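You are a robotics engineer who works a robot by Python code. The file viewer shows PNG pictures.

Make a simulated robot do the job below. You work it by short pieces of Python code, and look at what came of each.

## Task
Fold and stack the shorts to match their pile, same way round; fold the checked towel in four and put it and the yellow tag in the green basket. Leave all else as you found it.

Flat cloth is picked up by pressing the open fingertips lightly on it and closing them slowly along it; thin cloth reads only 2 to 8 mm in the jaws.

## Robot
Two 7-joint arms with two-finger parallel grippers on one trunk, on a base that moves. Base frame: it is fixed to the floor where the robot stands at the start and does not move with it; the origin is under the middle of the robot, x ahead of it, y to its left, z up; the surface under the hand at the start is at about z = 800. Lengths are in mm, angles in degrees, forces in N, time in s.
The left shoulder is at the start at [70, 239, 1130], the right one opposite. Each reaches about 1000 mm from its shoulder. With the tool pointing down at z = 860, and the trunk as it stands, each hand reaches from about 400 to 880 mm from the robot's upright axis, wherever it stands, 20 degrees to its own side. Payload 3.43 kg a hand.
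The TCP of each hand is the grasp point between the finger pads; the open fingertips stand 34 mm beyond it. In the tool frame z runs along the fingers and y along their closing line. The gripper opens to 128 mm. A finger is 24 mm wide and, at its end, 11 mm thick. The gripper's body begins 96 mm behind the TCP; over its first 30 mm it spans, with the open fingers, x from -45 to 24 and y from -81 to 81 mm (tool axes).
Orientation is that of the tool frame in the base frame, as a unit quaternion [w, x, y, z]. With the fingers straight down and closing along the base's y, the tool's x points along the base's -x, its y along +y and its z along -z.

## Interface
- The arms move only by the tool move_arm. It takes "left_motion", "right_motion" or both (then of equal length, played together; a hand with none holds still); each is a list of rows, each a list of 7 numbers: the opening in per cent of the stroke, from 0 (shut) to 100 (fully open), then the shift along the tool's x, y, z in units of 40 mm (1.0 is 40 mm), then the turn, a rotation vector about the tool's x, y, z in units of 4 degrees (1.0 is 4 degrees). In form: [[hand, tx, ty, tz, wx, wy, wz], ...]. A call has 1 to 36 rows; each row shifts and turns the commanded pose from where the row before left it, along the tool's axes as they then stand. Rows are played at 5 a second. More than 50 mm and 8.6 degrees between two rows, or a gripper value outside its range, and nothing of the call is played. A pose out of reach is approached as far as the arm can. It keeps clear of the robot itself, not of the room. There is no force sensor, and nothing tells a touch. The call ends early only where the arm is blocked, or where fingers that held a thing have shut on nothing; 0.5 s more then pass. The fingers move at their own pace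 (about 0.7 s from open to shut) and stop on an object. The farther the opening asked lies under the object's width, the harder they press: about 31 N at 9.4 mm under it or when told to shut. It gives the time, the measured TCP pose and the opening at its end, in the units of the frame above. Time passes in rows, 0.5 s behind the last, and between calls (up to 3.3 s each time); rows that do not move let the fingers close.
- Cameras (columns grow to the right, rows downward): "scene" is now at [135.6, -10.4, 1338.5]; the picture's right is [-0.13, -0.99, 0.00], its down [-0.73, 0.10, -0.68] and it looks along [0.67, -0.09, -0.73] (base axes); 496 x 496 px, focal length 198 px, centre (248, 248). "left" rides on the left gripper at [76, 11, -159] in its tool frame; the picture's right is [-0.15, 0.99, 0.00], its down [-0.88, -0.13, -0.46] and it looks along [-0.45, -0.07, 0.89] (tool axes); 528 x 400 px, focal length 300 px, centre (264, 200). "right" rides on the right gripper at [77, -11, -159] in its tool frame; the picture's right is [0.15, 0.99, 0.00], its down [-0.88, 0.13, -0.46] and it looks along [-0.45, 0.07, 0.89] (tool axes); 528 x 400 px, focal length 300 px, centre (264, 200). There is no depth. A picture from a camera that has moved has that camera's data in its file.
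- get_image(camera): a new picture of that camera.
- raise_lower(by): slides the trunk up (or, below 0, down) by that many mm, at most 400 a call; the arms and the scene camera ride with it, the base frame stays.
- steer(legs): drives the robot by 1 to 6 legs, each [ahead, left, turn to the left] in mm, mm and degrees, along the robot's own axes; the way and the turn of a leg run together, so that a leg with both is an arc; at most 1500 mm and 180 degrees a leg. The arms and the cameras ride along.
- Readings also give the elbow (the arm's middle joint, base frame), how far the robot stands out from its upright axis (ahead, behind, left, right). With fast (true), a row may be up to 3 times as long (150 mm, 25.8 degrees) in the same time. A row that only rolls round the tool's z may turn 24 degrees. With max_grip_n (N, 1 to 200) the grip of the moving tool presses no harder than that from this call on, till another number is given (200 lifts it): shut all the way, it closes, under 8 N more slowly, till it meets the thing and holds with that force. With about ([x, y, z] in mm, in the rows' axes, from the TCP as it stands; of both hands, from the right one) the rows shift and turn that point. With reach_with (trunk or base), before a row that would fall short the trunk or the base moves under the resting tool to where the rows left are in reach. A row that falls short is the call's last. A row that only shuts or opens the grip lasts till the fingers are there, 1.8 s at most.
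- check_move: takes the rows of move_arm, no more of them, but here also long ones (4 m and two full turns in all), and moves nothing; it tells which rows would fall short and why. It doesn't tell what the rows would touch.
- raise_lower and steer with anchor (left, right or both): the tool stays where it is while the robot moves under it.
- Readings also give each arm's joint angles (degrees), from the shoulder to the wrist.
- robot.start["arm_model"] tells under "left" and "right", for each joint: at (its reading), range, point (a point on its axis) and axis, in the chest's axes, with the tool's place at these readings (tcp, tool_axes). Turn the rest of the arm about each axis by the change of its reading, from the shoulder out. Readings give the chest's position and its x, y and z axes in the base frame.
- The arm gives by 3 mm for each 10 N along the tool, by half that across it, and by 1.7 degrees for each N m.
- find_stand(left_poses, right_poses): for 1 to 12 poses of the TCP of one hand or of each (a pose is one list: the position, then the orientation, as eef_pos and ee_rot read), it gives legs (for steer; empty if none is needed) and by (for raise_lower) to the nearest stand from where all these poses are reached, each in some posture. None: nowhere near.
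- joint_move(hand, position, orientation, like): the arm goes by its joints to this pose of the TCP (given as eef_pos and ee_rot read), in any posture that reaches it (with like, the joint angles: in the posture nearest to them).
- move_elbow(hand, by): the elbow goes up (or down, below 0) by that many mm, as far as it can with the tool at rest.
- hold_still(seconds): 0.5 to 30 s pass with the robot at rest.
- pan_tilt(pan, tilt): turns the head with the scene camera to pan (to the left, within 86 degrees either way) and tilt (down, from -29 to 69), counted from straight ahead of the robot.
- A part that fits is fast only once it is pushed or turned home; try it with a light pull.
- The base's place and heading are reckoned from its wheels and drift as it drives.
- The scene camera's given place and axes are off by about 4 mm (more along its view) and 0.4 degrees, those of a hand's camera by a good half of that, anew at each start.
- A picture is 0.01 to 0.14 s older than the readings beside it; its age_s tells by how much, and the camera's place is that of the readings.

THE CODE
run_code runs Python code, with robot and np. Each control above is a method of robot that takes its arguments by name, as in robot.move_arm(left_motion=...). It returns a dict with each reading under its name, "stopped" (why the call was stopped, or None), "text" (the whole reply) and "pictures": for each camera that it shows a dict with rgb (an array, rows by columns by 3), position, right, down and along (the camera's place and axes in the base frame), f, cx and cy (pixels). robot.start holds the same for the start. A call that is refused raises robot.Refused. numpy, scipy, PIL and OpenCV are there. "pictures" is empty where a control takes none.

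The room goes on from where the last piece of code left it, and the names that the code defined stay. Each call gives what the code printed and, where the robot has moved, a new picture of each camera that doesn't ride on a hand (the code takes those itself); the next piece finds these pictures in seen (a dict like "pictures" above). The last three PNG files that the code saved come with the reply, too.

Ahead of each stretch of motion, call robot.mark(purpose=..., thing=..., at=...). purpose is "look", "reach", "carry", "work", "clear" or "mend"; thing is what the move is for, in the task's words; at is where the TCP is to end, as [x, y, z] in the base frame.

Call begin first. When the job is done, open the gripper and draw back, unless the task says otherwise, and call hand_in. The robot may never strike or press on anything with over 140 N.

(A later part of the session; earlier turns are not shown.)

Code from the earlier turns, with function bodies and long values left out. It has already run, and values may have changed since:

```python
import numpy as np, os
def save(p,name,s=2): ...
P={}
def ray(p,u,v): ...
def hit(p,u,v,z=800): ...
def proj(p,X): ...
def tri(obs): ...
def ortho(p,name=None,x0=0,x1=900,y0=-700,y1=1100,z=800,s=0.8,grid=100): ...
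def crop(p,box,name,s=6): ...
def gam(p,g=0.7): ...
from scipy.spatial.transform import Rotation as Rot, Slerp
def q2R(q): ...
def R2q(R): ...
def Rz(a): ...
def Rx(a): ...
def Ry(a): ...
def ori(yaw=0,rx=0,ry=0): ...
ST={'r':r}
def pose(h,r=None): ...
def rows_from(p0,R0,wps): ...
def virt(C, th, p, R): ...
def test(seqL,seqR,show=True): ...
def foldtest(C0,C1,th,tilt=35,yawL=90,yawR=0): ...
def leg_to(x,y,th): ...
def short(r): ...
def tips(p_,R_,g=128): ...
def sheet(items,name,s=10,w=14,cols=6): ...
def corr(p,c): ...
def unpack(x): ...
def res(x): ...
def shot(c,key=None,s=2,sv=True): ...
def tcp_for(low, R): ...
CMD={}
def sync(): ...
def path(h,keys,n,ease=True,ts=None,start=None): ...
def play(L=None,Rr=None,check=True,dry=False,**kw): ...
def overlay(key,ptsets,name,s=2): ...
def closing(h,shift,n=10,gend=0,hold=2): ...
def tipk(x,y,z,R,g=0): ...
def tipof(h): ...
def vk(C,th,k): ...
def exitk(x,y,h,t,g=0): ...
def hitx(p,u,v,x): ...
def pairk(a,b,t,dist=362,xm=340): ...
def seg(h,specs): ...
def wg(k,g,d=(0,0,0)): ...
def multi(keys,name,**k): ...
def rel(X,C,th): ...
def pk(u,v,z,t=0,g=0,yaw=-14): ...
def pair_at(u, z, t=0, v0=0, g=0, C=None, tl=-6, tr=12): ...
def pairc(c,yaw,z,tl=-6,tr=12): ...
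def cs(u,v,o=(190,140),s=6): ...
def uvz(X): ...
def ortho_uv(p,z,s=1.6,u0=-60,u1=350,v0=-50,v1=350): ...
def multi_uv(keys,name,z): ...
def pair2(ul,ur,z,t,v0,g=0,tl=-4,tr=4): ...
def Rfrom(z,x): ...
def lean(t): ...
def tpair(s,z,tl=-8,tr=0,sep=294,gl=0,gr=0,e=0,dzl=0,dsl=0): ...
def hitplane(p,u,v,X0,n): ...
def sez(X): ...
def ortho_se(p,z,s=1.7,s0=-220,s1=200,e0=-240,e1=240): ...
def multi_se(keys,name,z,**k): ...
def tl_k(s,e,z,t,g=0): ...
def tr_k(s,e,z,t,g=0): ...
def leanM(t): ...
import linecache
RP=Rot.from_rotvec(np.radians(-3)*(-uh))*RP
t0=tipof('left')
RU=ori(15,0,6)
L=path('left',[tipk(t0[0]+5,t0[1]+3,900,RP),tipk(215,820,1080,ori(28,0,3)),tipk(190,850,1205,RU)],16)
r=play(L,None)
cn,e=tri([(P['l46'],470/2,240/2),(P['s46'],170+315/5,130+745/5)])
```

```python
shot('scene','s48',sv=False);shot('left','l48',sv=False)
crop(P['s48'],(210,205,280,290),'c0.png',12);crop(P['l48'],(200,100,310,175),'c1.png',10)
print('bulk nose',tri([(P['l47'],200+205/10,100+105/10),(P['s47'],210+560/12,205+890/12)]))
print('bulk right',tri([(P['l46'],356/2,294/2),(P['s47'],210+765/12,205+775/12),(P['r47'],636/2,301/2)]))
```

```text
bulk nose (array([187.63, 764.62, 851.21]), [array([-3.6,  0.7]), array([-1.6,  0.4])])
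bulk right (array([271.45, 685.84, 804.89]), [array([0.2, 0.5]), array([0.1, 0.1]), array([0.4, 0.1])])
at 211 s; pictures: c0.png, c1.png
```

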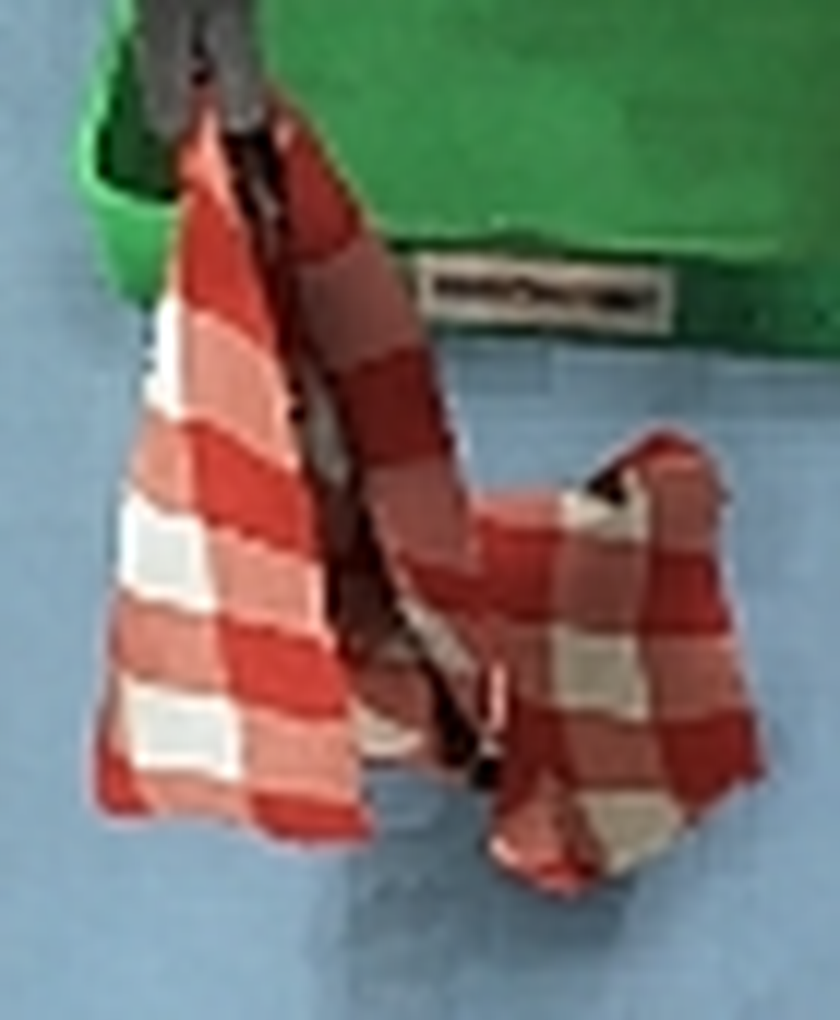

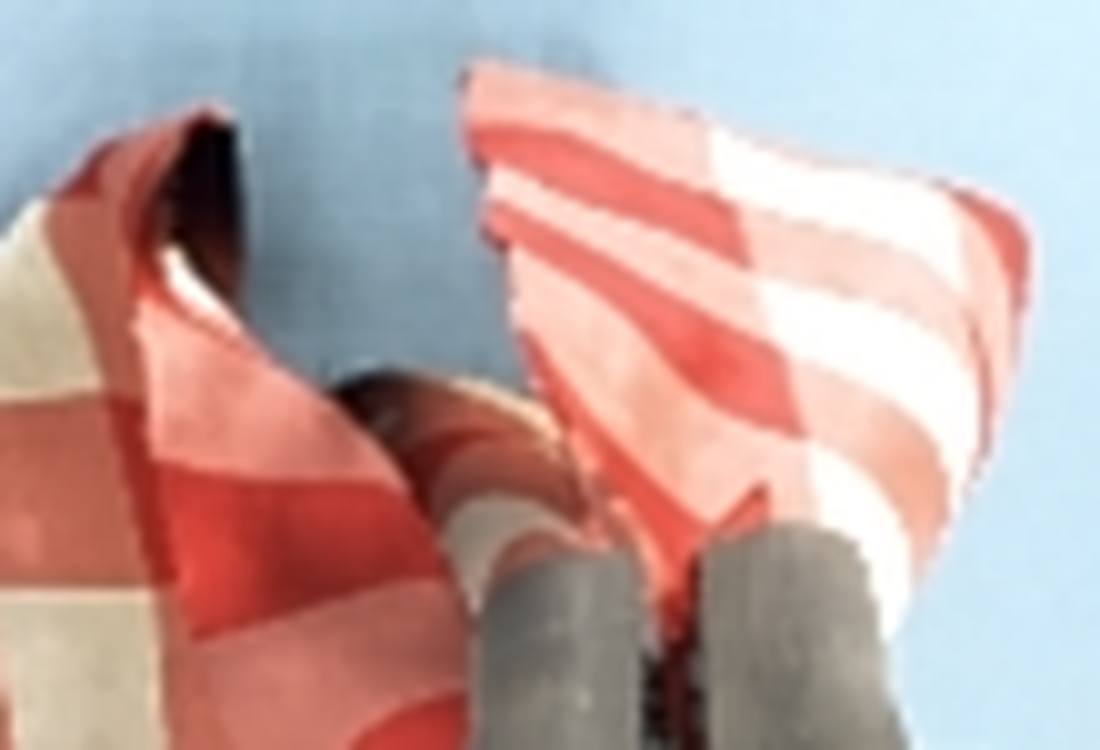

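```python
bdir=np.array([np.cos(np.radians(68)),np.sin(np.radians(68)),-0.16]);bdir/=np.linalg.norm(bdir)
RG=Rfrom(bdir,[0,0,1]);gt=np.array([182,850,897.])
SLp=Slerp([0,1],Rot.concatenate([CMD['right'][1],RG]));print(np.degrees((CMD['right'][1].inv()*RG).magnitude()))
Rr=path('right',[tipk(200,630,945,SLp(0.5),46),tipk(*(gt-140*bdir+[0,0,2]),SLp(0.88),46),tipk(*(gt-85*bdir),RG,46)],18)
box=np.array([[x,y,z] for x in(-45,24) for y in(-81,81) for z in(-96,-150)]+[[100,-11,-160],[0,0,34]])
print('lowest',min((p+R.apply(box))[:,2].min() for p,R,g in Rr))
tx=test(None,Rr+[tipk(*gt,RG,46)])['text']
if 'every row' in tx:
    robot.mark(purpose="reach",thing="checked towel",at=(gt-34*bdir).tolist())
    r=play(None,Rr)
    shot('scene','s49',sv=False);crop(P['s49'],(200,205,290,305),'c0.png',9);shot('left','l49',sv=False);crop(P['l49'],(180,60,320,175),'c1.png',8);shot('right','r49',sv=False)
    overlay('r49',[tips(gt-34*bdir,RG,2)],'b.png')
```

```text
172.59871395124355
lowest 878.5609569321001
every row is in reach
right_motion 18 max step mm 26.2 deg 12.7
Traceback (most recent call last):
  File "code98", line 10, in <module>
    r=play(None,Rr)
  File "code13", line 43, in play
    r=robot.move_arm(**k,**kw);ST['r']=r
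Refused: row 4 steps farther than a row can; nothing moved
at 211 s; pictures: scene
```

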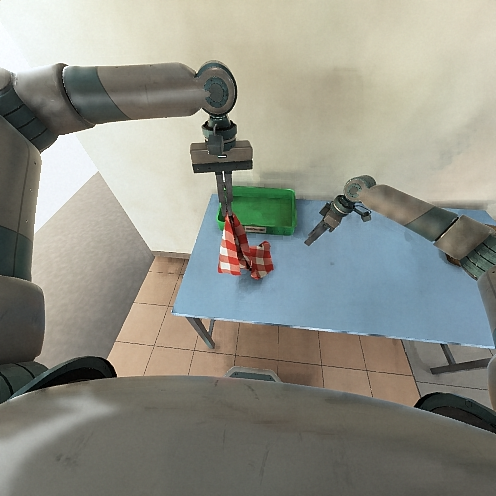

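```python
Rr=path('right',[tipk(200,630,945,SLp(0.5),46),tipk(*(gt-140*bdir+[0,0,2]),SLp(0.88),46),tipk(*(gt-85*bdir),RG,46)],27)
print('lowest',min((p+R.apply(box))[:,2].min() for p,R,g in Rr))
robot.mark(purpose="reach",thing="checked towel",at=(gt-34*bdir).tolist())
r=play(None,Rr)
if r:
    shot('scene','s49',sv=False);crop(P['s49'],(200,205,290,305),'c0.png',9);shot('left','l49',sv=False);crop(P['l49'],(180,60,320,175),'c1.png',8);shot('right','r49',sv=False)
    overlay('r49',[tips(gt-34*bdir,RG,2)],'b.png');print(r['right_joint angles'])
```

```text
lowest 878.5609569321001
right_motion 27 max step mm 17.6 deg 8.5
stopped: None t 216.9
left [ 193.3  849.7 1239.8] err [-0.25 -0.3   0.99] rot err [0.02 0.13 0.3 ] gap 2.5 elbow [104.0, 1170.0, 1465.0]
right [136.9 742.7 917.1] err [-1.08  1.65  1.3 ] rot err [-0.03  0.27 -0.17] gap 46.5 elbow [-129.0, 252.0, 1049.0]
[19.1, 39.3, -65.2, 105.6, 140.1, -7.4, 72.6]
at 217 s; pictures: scene, c0.png, c1.png, b.png
```

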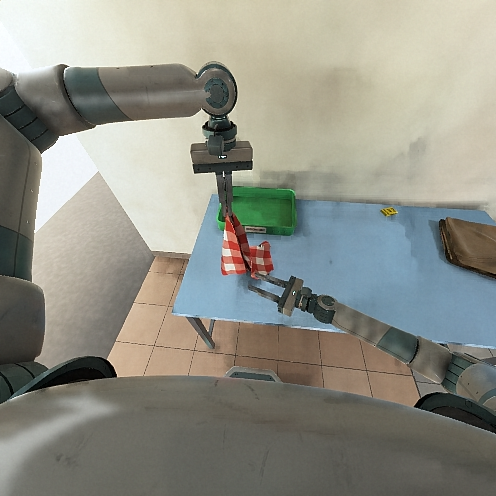

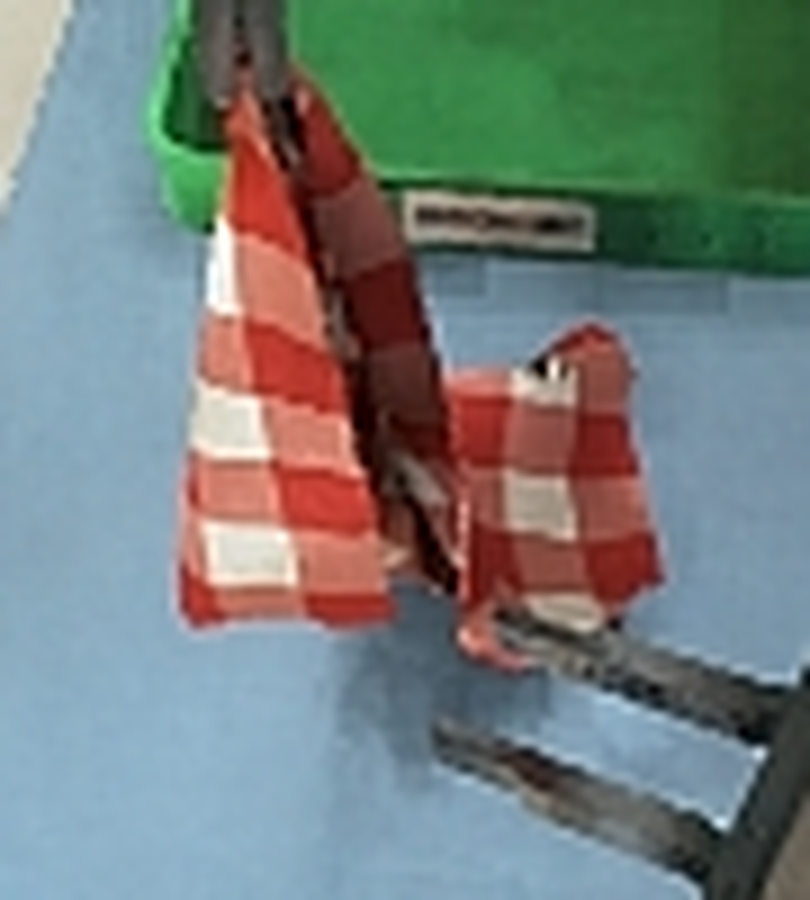

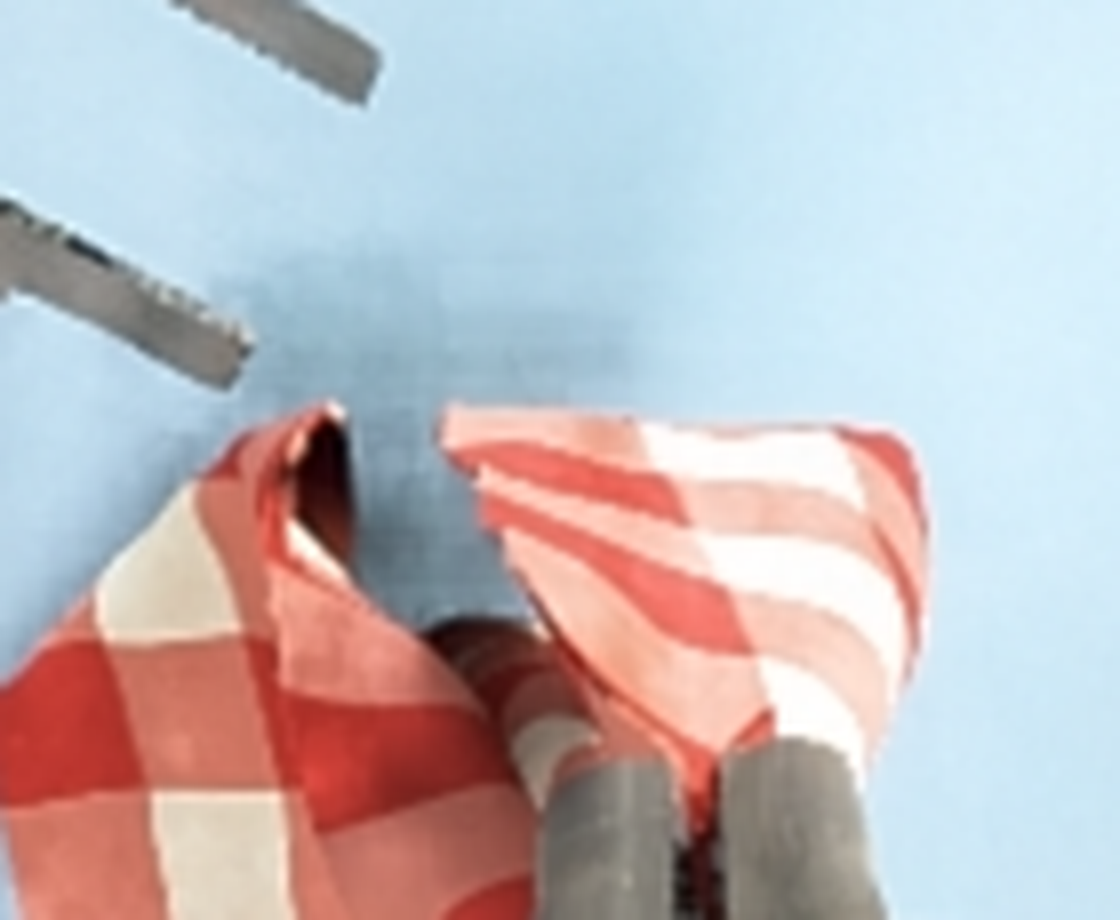

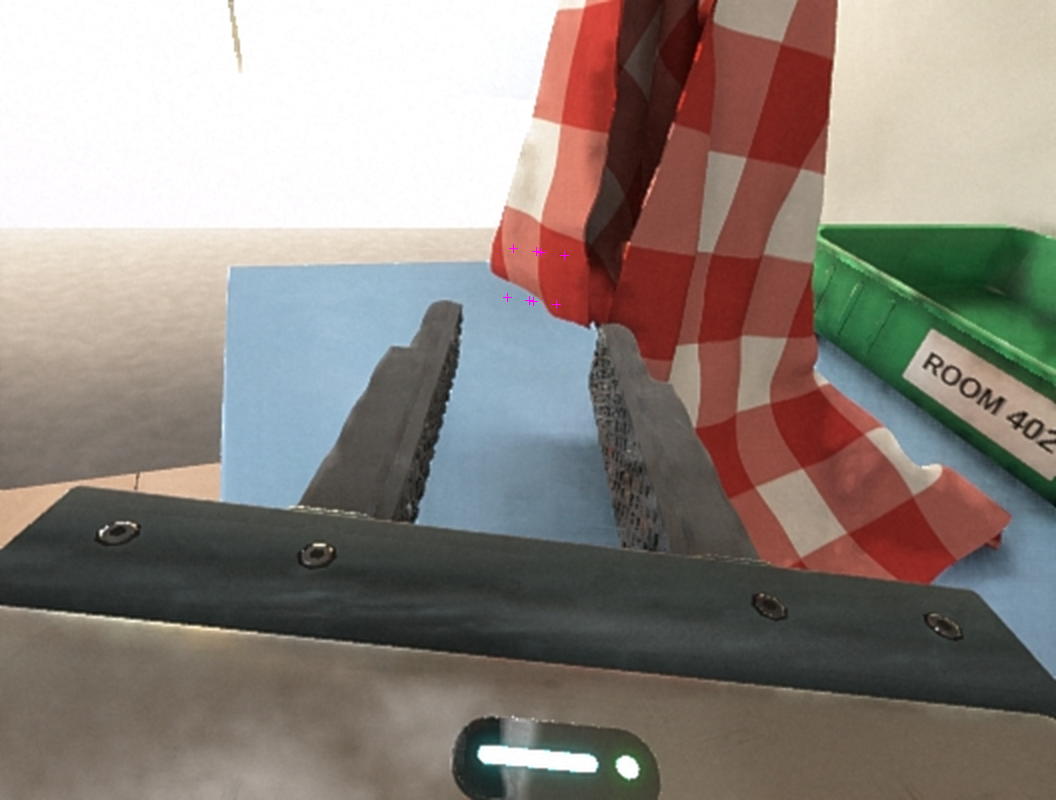

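```python
shot('scene','s50',sv=False);crop(P['s50'],(200,205,290,305),'c0.png',9);shot('left','l50',sv=False);crop(P['l50'],(180,60,320,175),'c1.png',8);shot('right','r50',sv=False);crop(gam(P['r50'],0.7),(220,0,400,220),'c2.png',5)
cn,e=tri([(P['r49'],590/2,326/2),(P['s49'],200+393/9,205+622/9)]);print(cn,e,proj(P['l49'],cn[None]))
c2,e=tri([(P['r49'],585/2,242/2),(P['s49'],200+390/9,205+595/9),(P['l49'],180+445/8,60+408/8)]);print(c2,e)
print(tri([(P['r49'],490/2,268/2),(P['s49'],200+185/9,205+625/9),(P['l49'],180+900/8,60+435/8)]))
```

```text
[189.61 810.43 891.2 ] [array([-4.3,  1.5]), array([ 0.3, -0.9])] [[241.02 117.73]]
[176.84 806.3  932.91] [array([-4. ,  0.3]), array([ 1.1, -0.5]), array([1.8, 0.6])]
(array([177.04, 899.9 , 880.12]), [array([ 0. , -1.6]), array([1. , 0.8]), array([2.1, 1.5])])
at 217 s; pictures: c0.png, c1.png, c2.png
```

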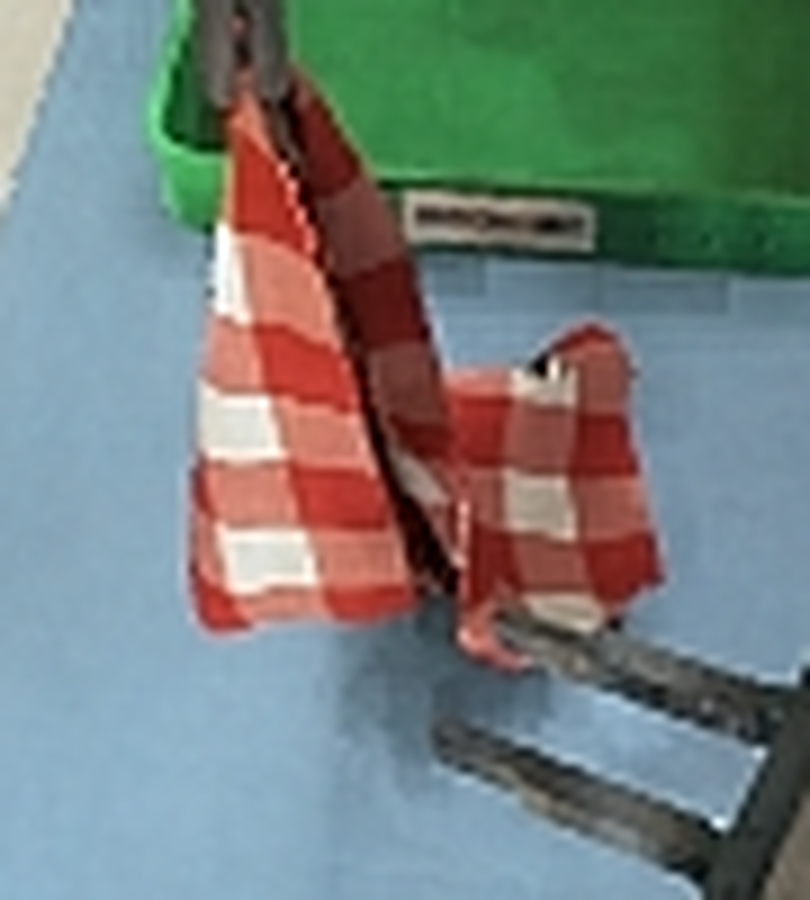

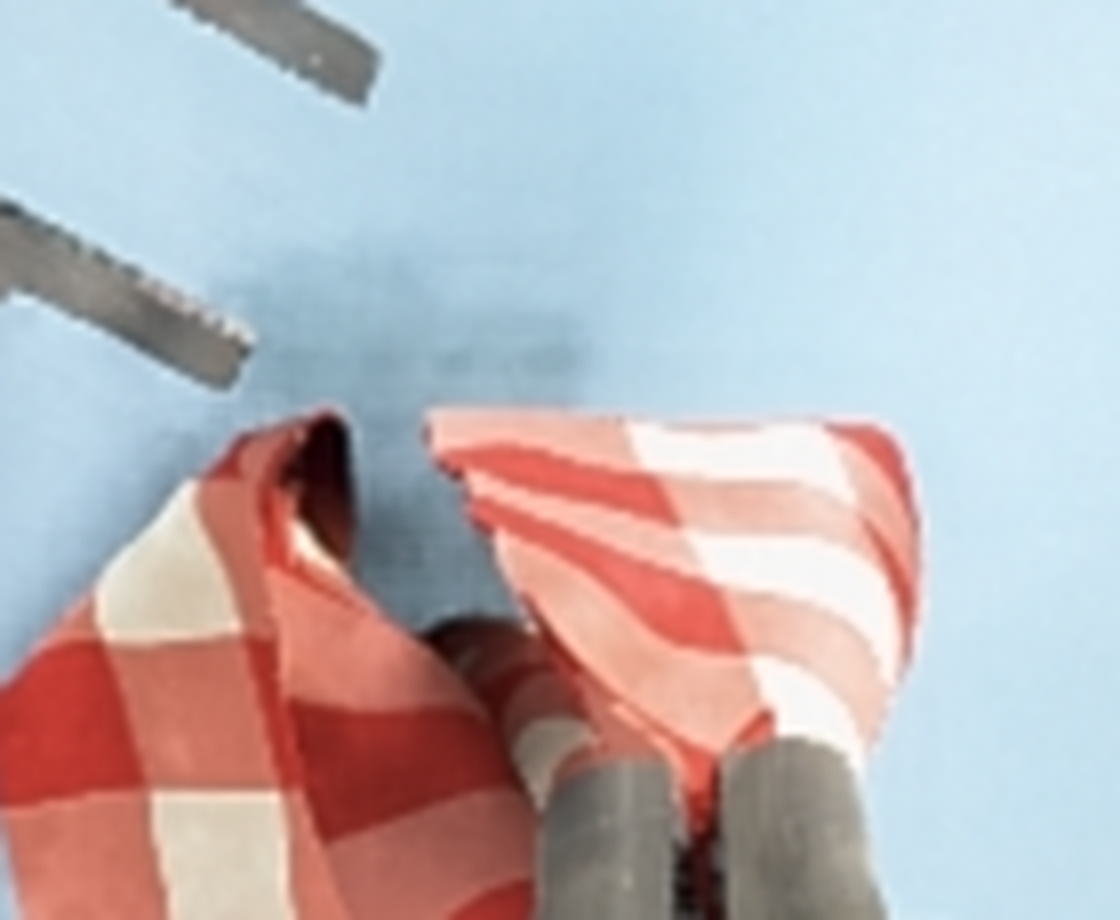

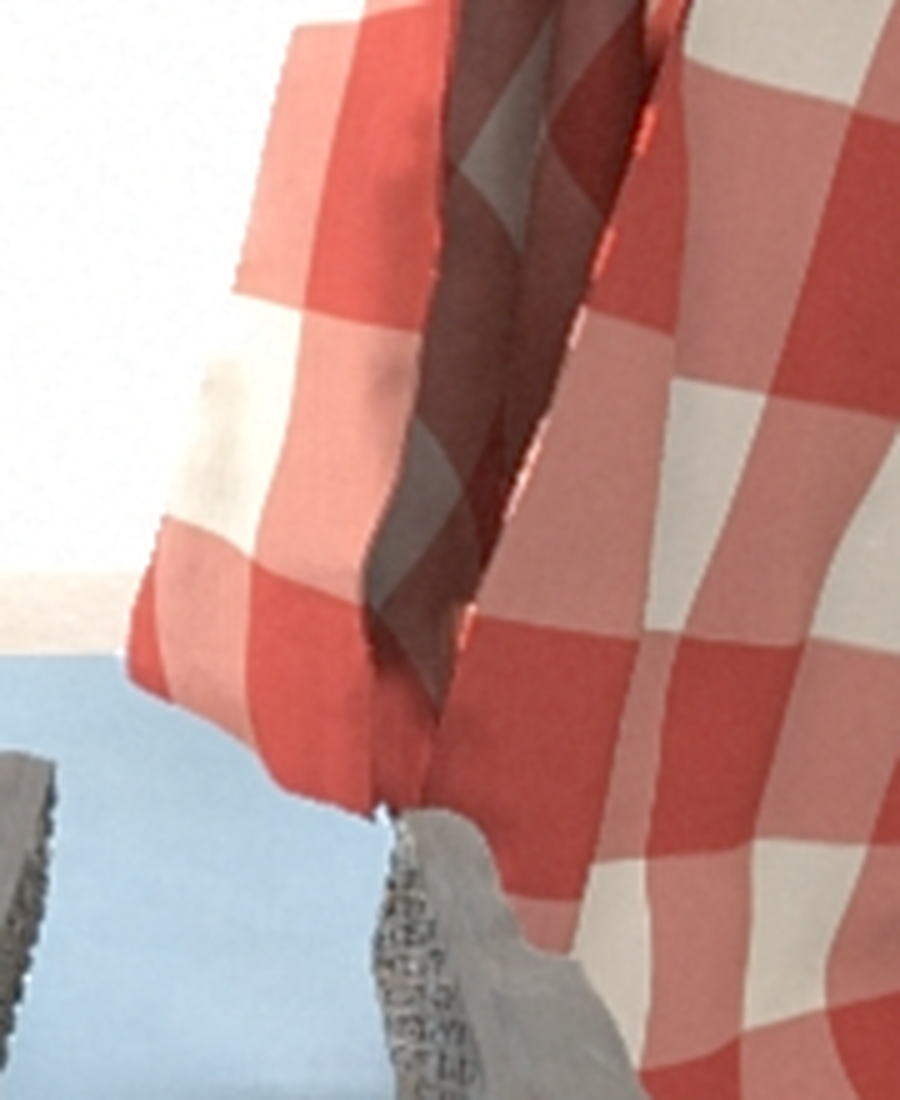

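```python
RU2=ori(-3,0,6)
L=path('left',[tipk(140,855,1207,RU2)],11)
tr=CMD['right'][0]+CMD['right'][1].apply([0,0,34])
Rr=path('right',[tipk(112,765,912,RG,40)],11)
robot.mark(purpose="reach",thing="checked towel",at=Rr[-1][0].tolist())
r=play(L,Rr)
```

```text
left_motion 11 max step mm 6.0 deg 2.2
right_motion 11 max step mm 4.7 deg 0.0
stopped: None t 220.1
left [ 142.8  854.9 1241.6] err [-0.75 -0.1   0.79] rot err [-0.07 -0.03  0.13] gap 2.5 elbow [96.0, 1186.0, 1463.0]
right [ 98.1 735.4 919. ] err [-1.32  1.53  1.63] rot err [-0.06 -0.14 -0.2 ] gap 40.3 elbow [-159.0, 239.0, 1048.0]
at 220 s; pictures: scene
```

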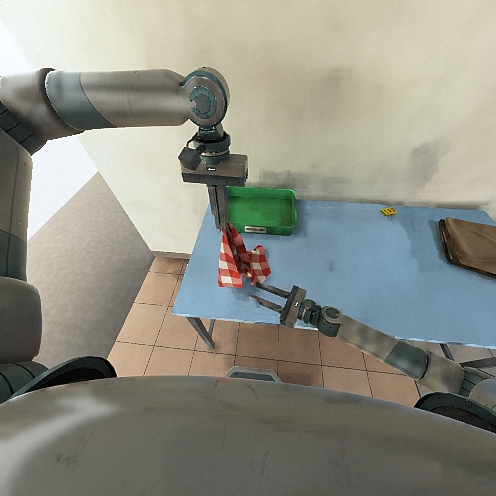

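```python
shot('scene','s51',sv=False);crop(P['s51'],(200,215,290,315),'c0.png',9);shot('left','l51',sv=False);crop(P['l51'],(180,60,320,175),'c1.png',8);shot('right','r51')
```

```text
at 220 s; pictures: c0.png, c1.png, r51.png
```

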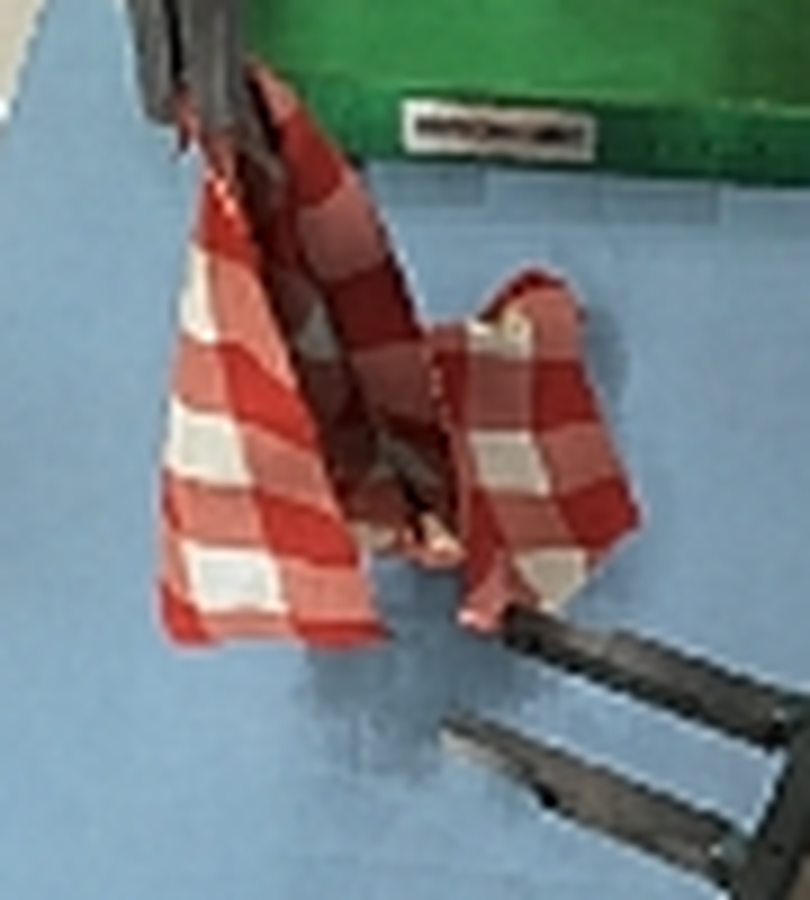

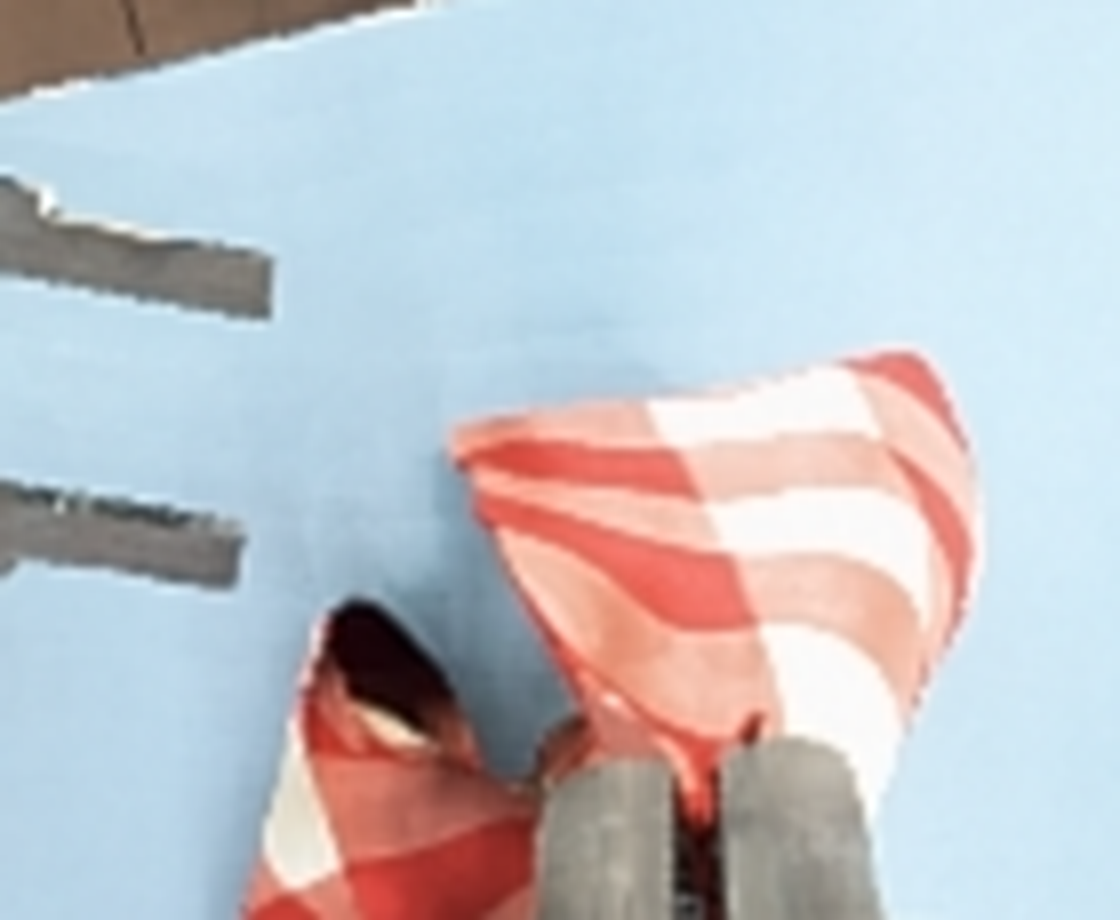

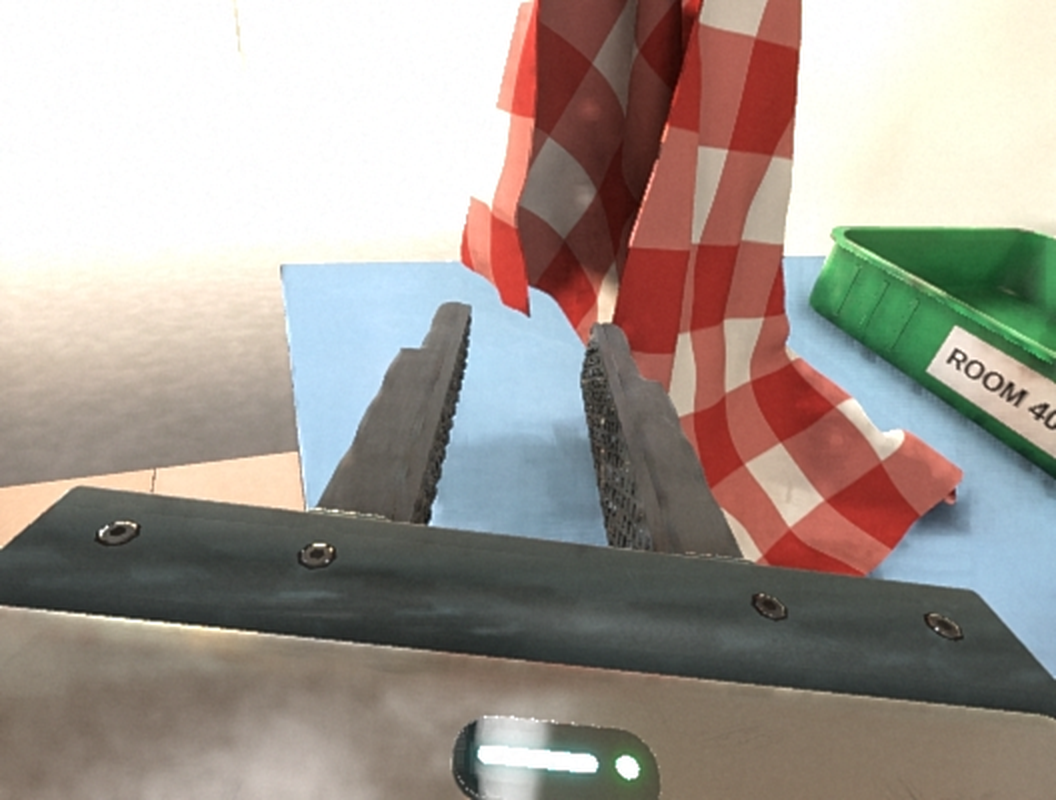

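```python
cn,e=tri([(P['r51'],529/2,316/2),(P['s51'],200+393/9,215+635/9),(P['l51'],180+452/8,60+440/8)]);print(cn,e)
c2,e=tri([(P['r51'],517/2,231/2),(P['s51'],200+375/9,215+620/9),(P['l51'],180+452/8,60+435/8)]);print(c2,e)
bh=np.array([np.cos(np.radians(68)),np.sin(np.radians(68)),0]);bn=np.array([-bh[1],bh[0],0])
gt=cn+24*bh+2*bn+[0,0,11.5]+np.array([1.3,-1.5,-1.6]);print(gt)
overlay('r51',[tips(gt-34*bdir,RG,2),tips(gt-34*bdir,RG,34)],'a.png');overlay('l51',[tips(gt-34*bdir,RG,34),cn],'b.png',3)
```

```text
[123.93 802.14 904.35] [array([-0.5, -2.7]), array([0.3, 1.2]), array([0.8, 2.6])]
[117.02 807.57 936.9 ] [array([ 0.8, -1. ]), array([0.3, 0.4]), array([0.9, 0.1])]
[132.36 823.64 914.25]
at 220 s; pictures: a.png, b.png
```

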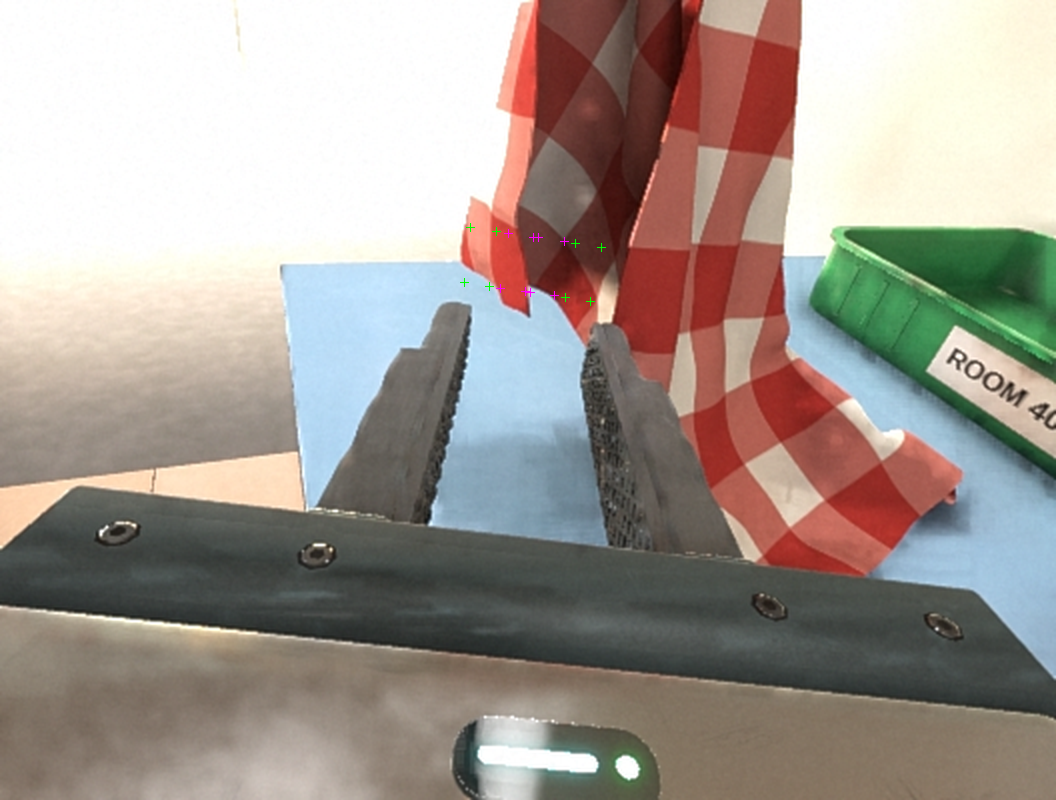

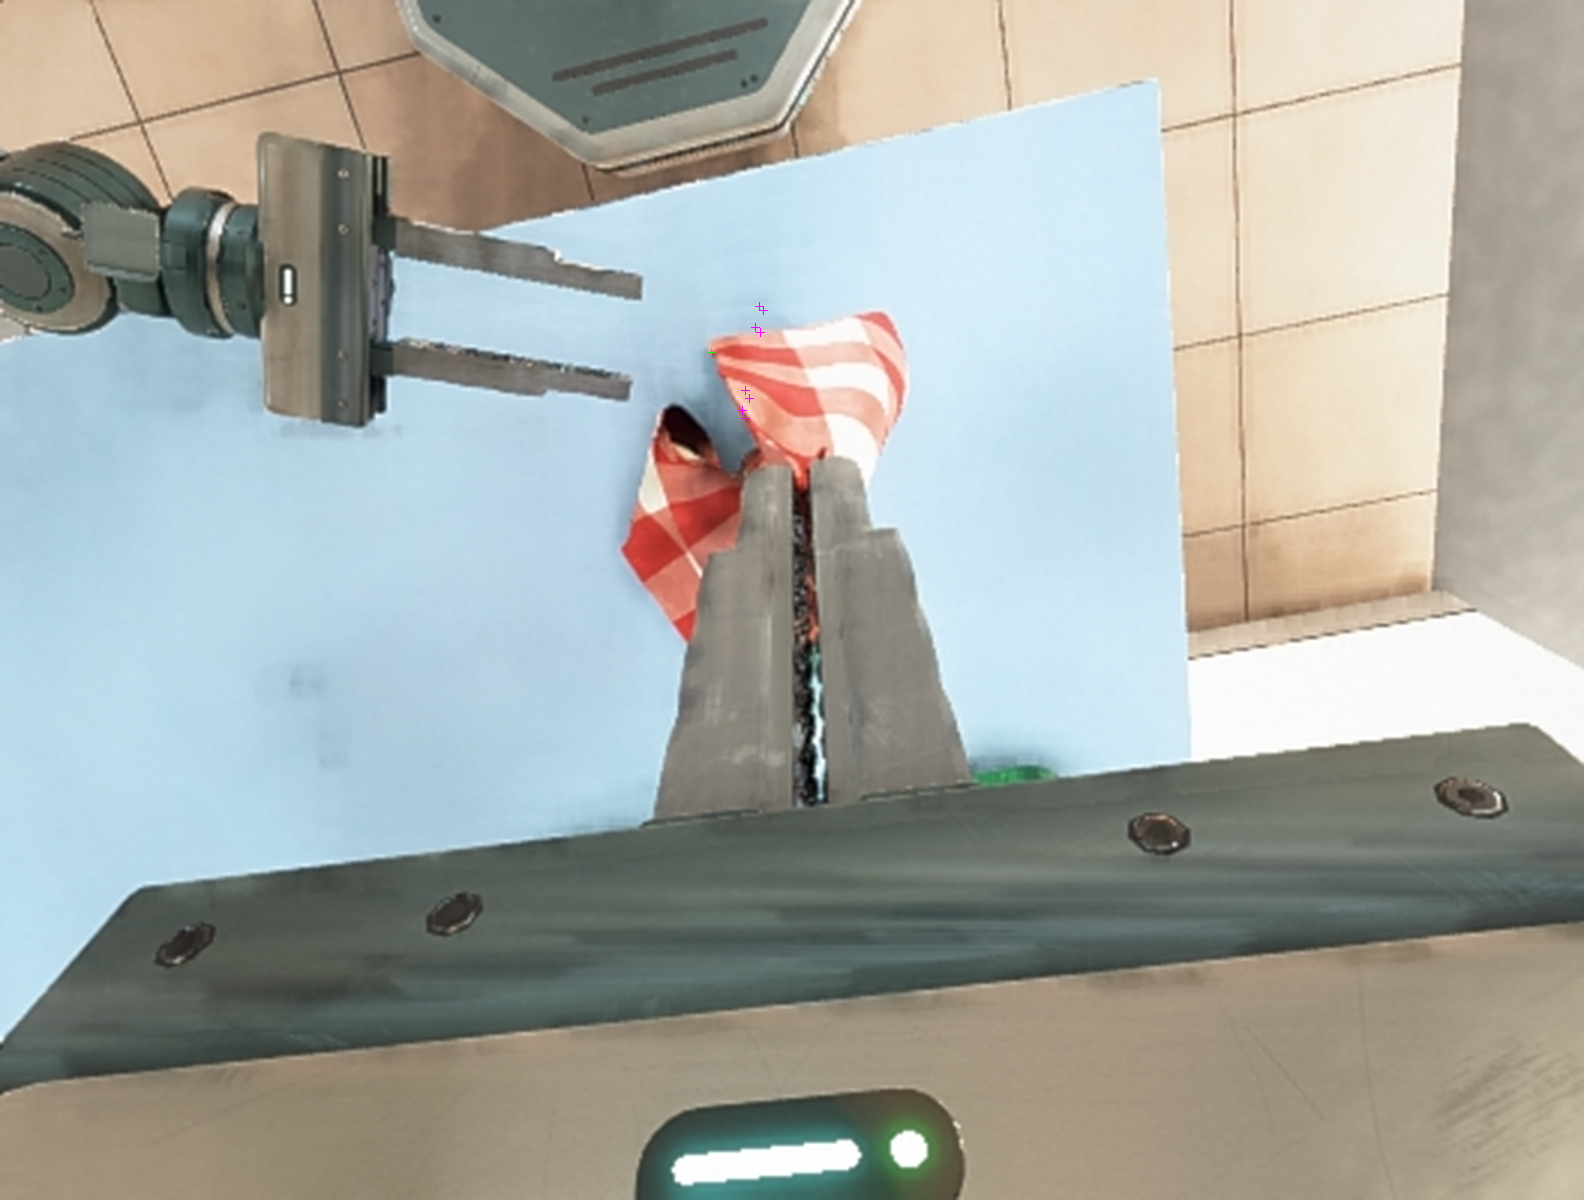

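```python
cn=np.array([124,803,900.]);gt=cn+24*bh+6*bn+[0,0,11.5]+np.array([1.3,-1.5,-1.6]);print(gt)
Rr=path('right',[tipk(*gt,RG,36)],6)
Rr+=[tipk(*(gt+bdir*0.4*i),RG,36-9*i) for i in range(1,5)];Rr+=[Rr[-1]]
robot.mark(purpose="reach",thing="checked towel",at=Rr[-1][0].tolist())
r=play(None,Rr)
if r:
    shot('scene','s52',sv=False);crop(P['s52'],(200,215,290,315),'c0.png',9);shot('right','r52');shot('left','l52',sv=False);crop(P['l52'],(180,60,320,175),'c1.png',7)
```

```text
[128.73 826.   909.9 ]
right_motion 11 max step mm 13.6 deg 0.0
stopped: None t 228.3
left [ 142.8  855.  1241.6] err [-0.75  0.    0.79] rot err [ 0.05 -0.04  0.13] gap 2.5 elbow [96.0, 1186.0, 1463.0]
right [115.6 798.  916.7] err [-1.14  1.66  1.68] rot err [ 0.06  0.14 -0.16] gap 2.2 elbow [-112.0, 283.0, 1035.0]
at 228 s; pictures: scene, c0.png, r52.png, c1.png
```

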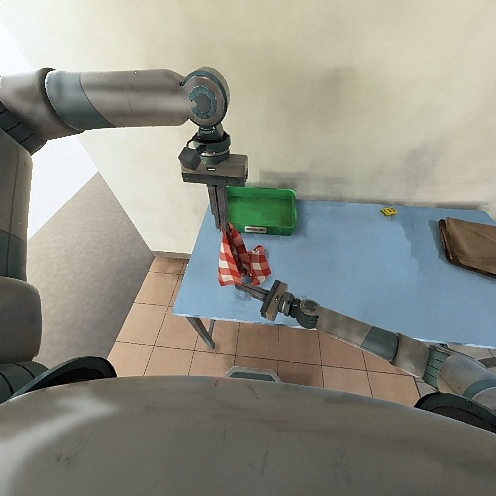

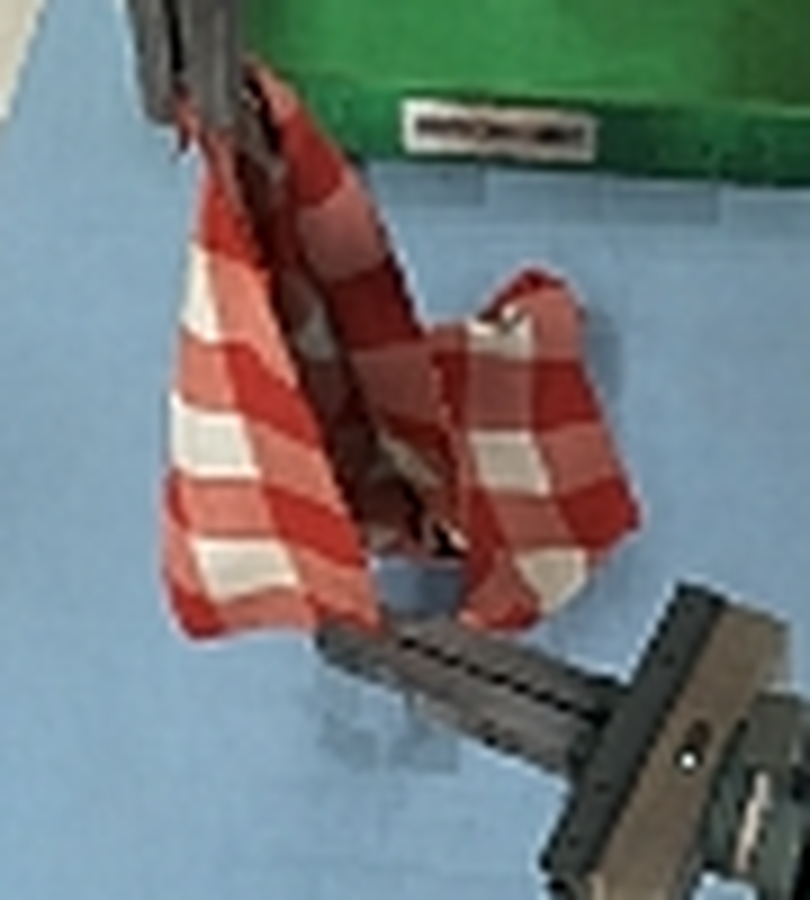

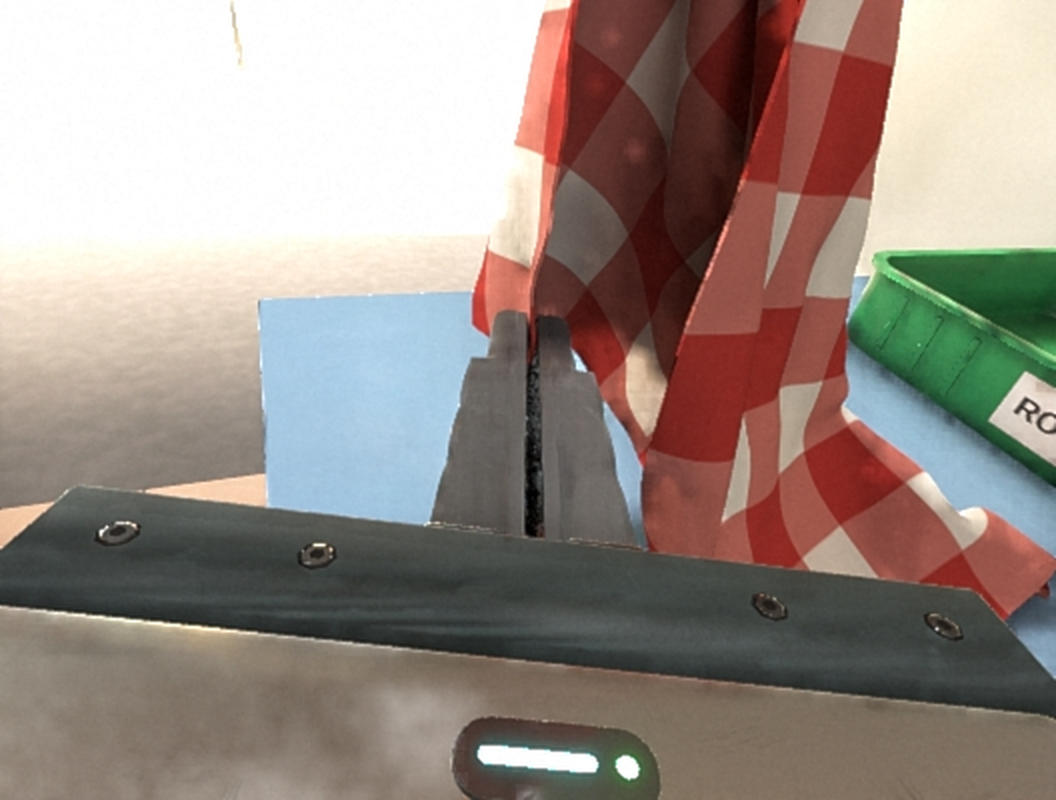

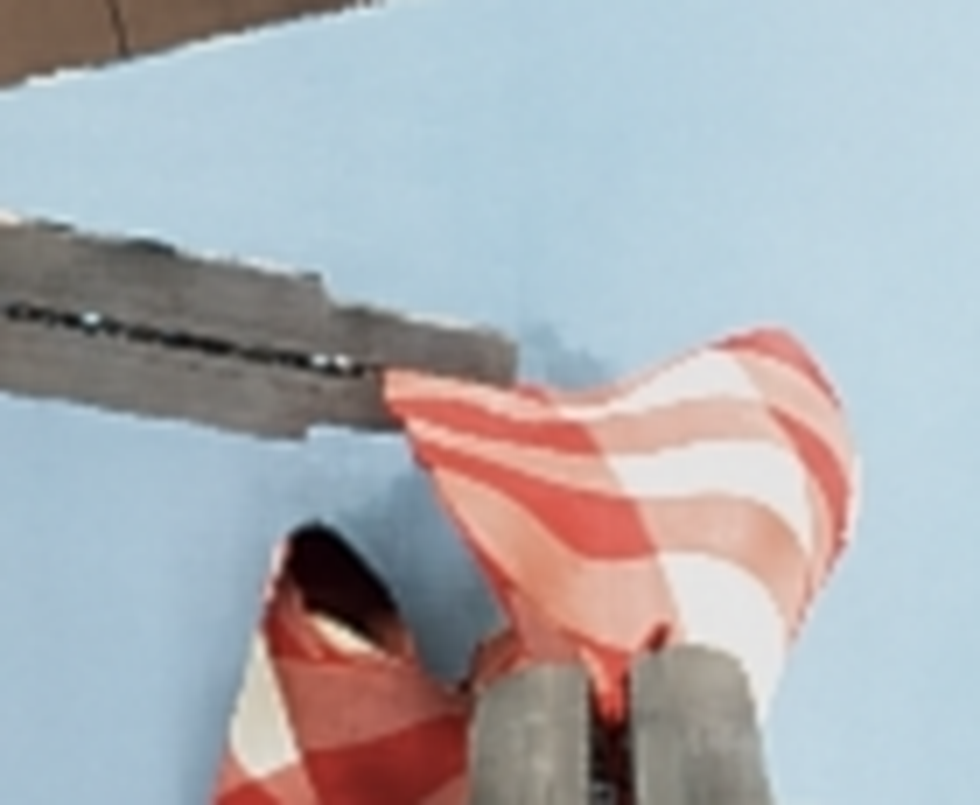

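```python
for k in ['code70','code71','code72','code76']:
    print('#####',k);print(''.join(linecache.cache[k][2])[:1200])
print(tipof('left'),tipof('right'),np.linalg.norm(tipof('left')-tipof('right')))
crop(P['s33'],(150,100,350,330),'c0.png',4);crop(P['s35'],(150,100,350,330),'c1.png',4)
```

```text
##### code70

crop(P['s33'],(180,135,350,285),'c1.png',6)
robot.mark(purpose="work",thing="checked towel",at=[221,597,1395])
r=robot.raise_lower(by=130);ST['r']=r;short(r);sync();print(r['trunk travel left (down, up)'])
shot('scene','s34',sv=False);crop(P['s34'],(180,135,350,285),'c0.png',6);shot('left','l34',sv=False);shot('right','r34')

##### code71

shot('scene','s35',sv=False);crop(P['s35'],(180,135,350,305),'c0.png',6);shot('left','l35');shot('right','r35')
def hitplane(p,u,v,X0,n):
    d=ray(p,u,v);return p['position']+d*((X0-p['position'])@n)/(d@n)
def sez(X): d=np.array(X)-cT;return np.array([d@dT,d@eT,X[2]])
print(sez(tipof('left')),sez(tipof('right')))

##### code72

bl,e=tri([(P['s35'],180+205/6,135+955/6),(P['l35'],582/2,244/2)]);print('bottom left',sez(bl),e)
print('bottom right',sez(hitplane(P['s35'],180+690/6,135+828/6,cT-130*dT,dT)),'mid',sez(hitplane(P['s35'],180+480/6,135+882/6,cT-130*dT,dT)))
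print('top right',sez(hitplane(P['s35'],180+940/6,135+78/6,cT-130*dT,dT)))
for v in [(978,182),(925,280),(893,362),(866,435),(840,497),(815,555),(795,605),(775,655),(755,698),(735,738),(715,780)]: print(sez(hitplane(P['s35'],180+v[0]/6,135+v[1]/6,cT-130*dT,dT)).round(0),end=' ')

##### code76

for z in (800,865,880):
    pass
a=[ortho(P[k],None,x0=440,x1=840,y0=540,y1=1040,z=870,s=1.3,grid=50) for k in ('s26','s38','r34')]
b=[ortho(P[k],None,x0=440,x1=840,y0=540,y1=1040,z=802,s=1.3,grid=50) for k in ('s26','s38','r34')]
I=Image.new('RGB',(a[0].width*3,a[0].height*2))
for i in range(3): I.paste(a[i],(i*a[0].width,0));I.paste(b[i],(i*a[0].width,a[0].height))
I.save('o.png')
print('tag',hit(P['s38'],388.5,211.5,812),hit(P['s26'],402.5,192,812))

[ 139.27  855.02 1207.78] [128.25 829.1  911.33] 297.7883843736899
at 228 s; pictures: c0.png, c1.png
```

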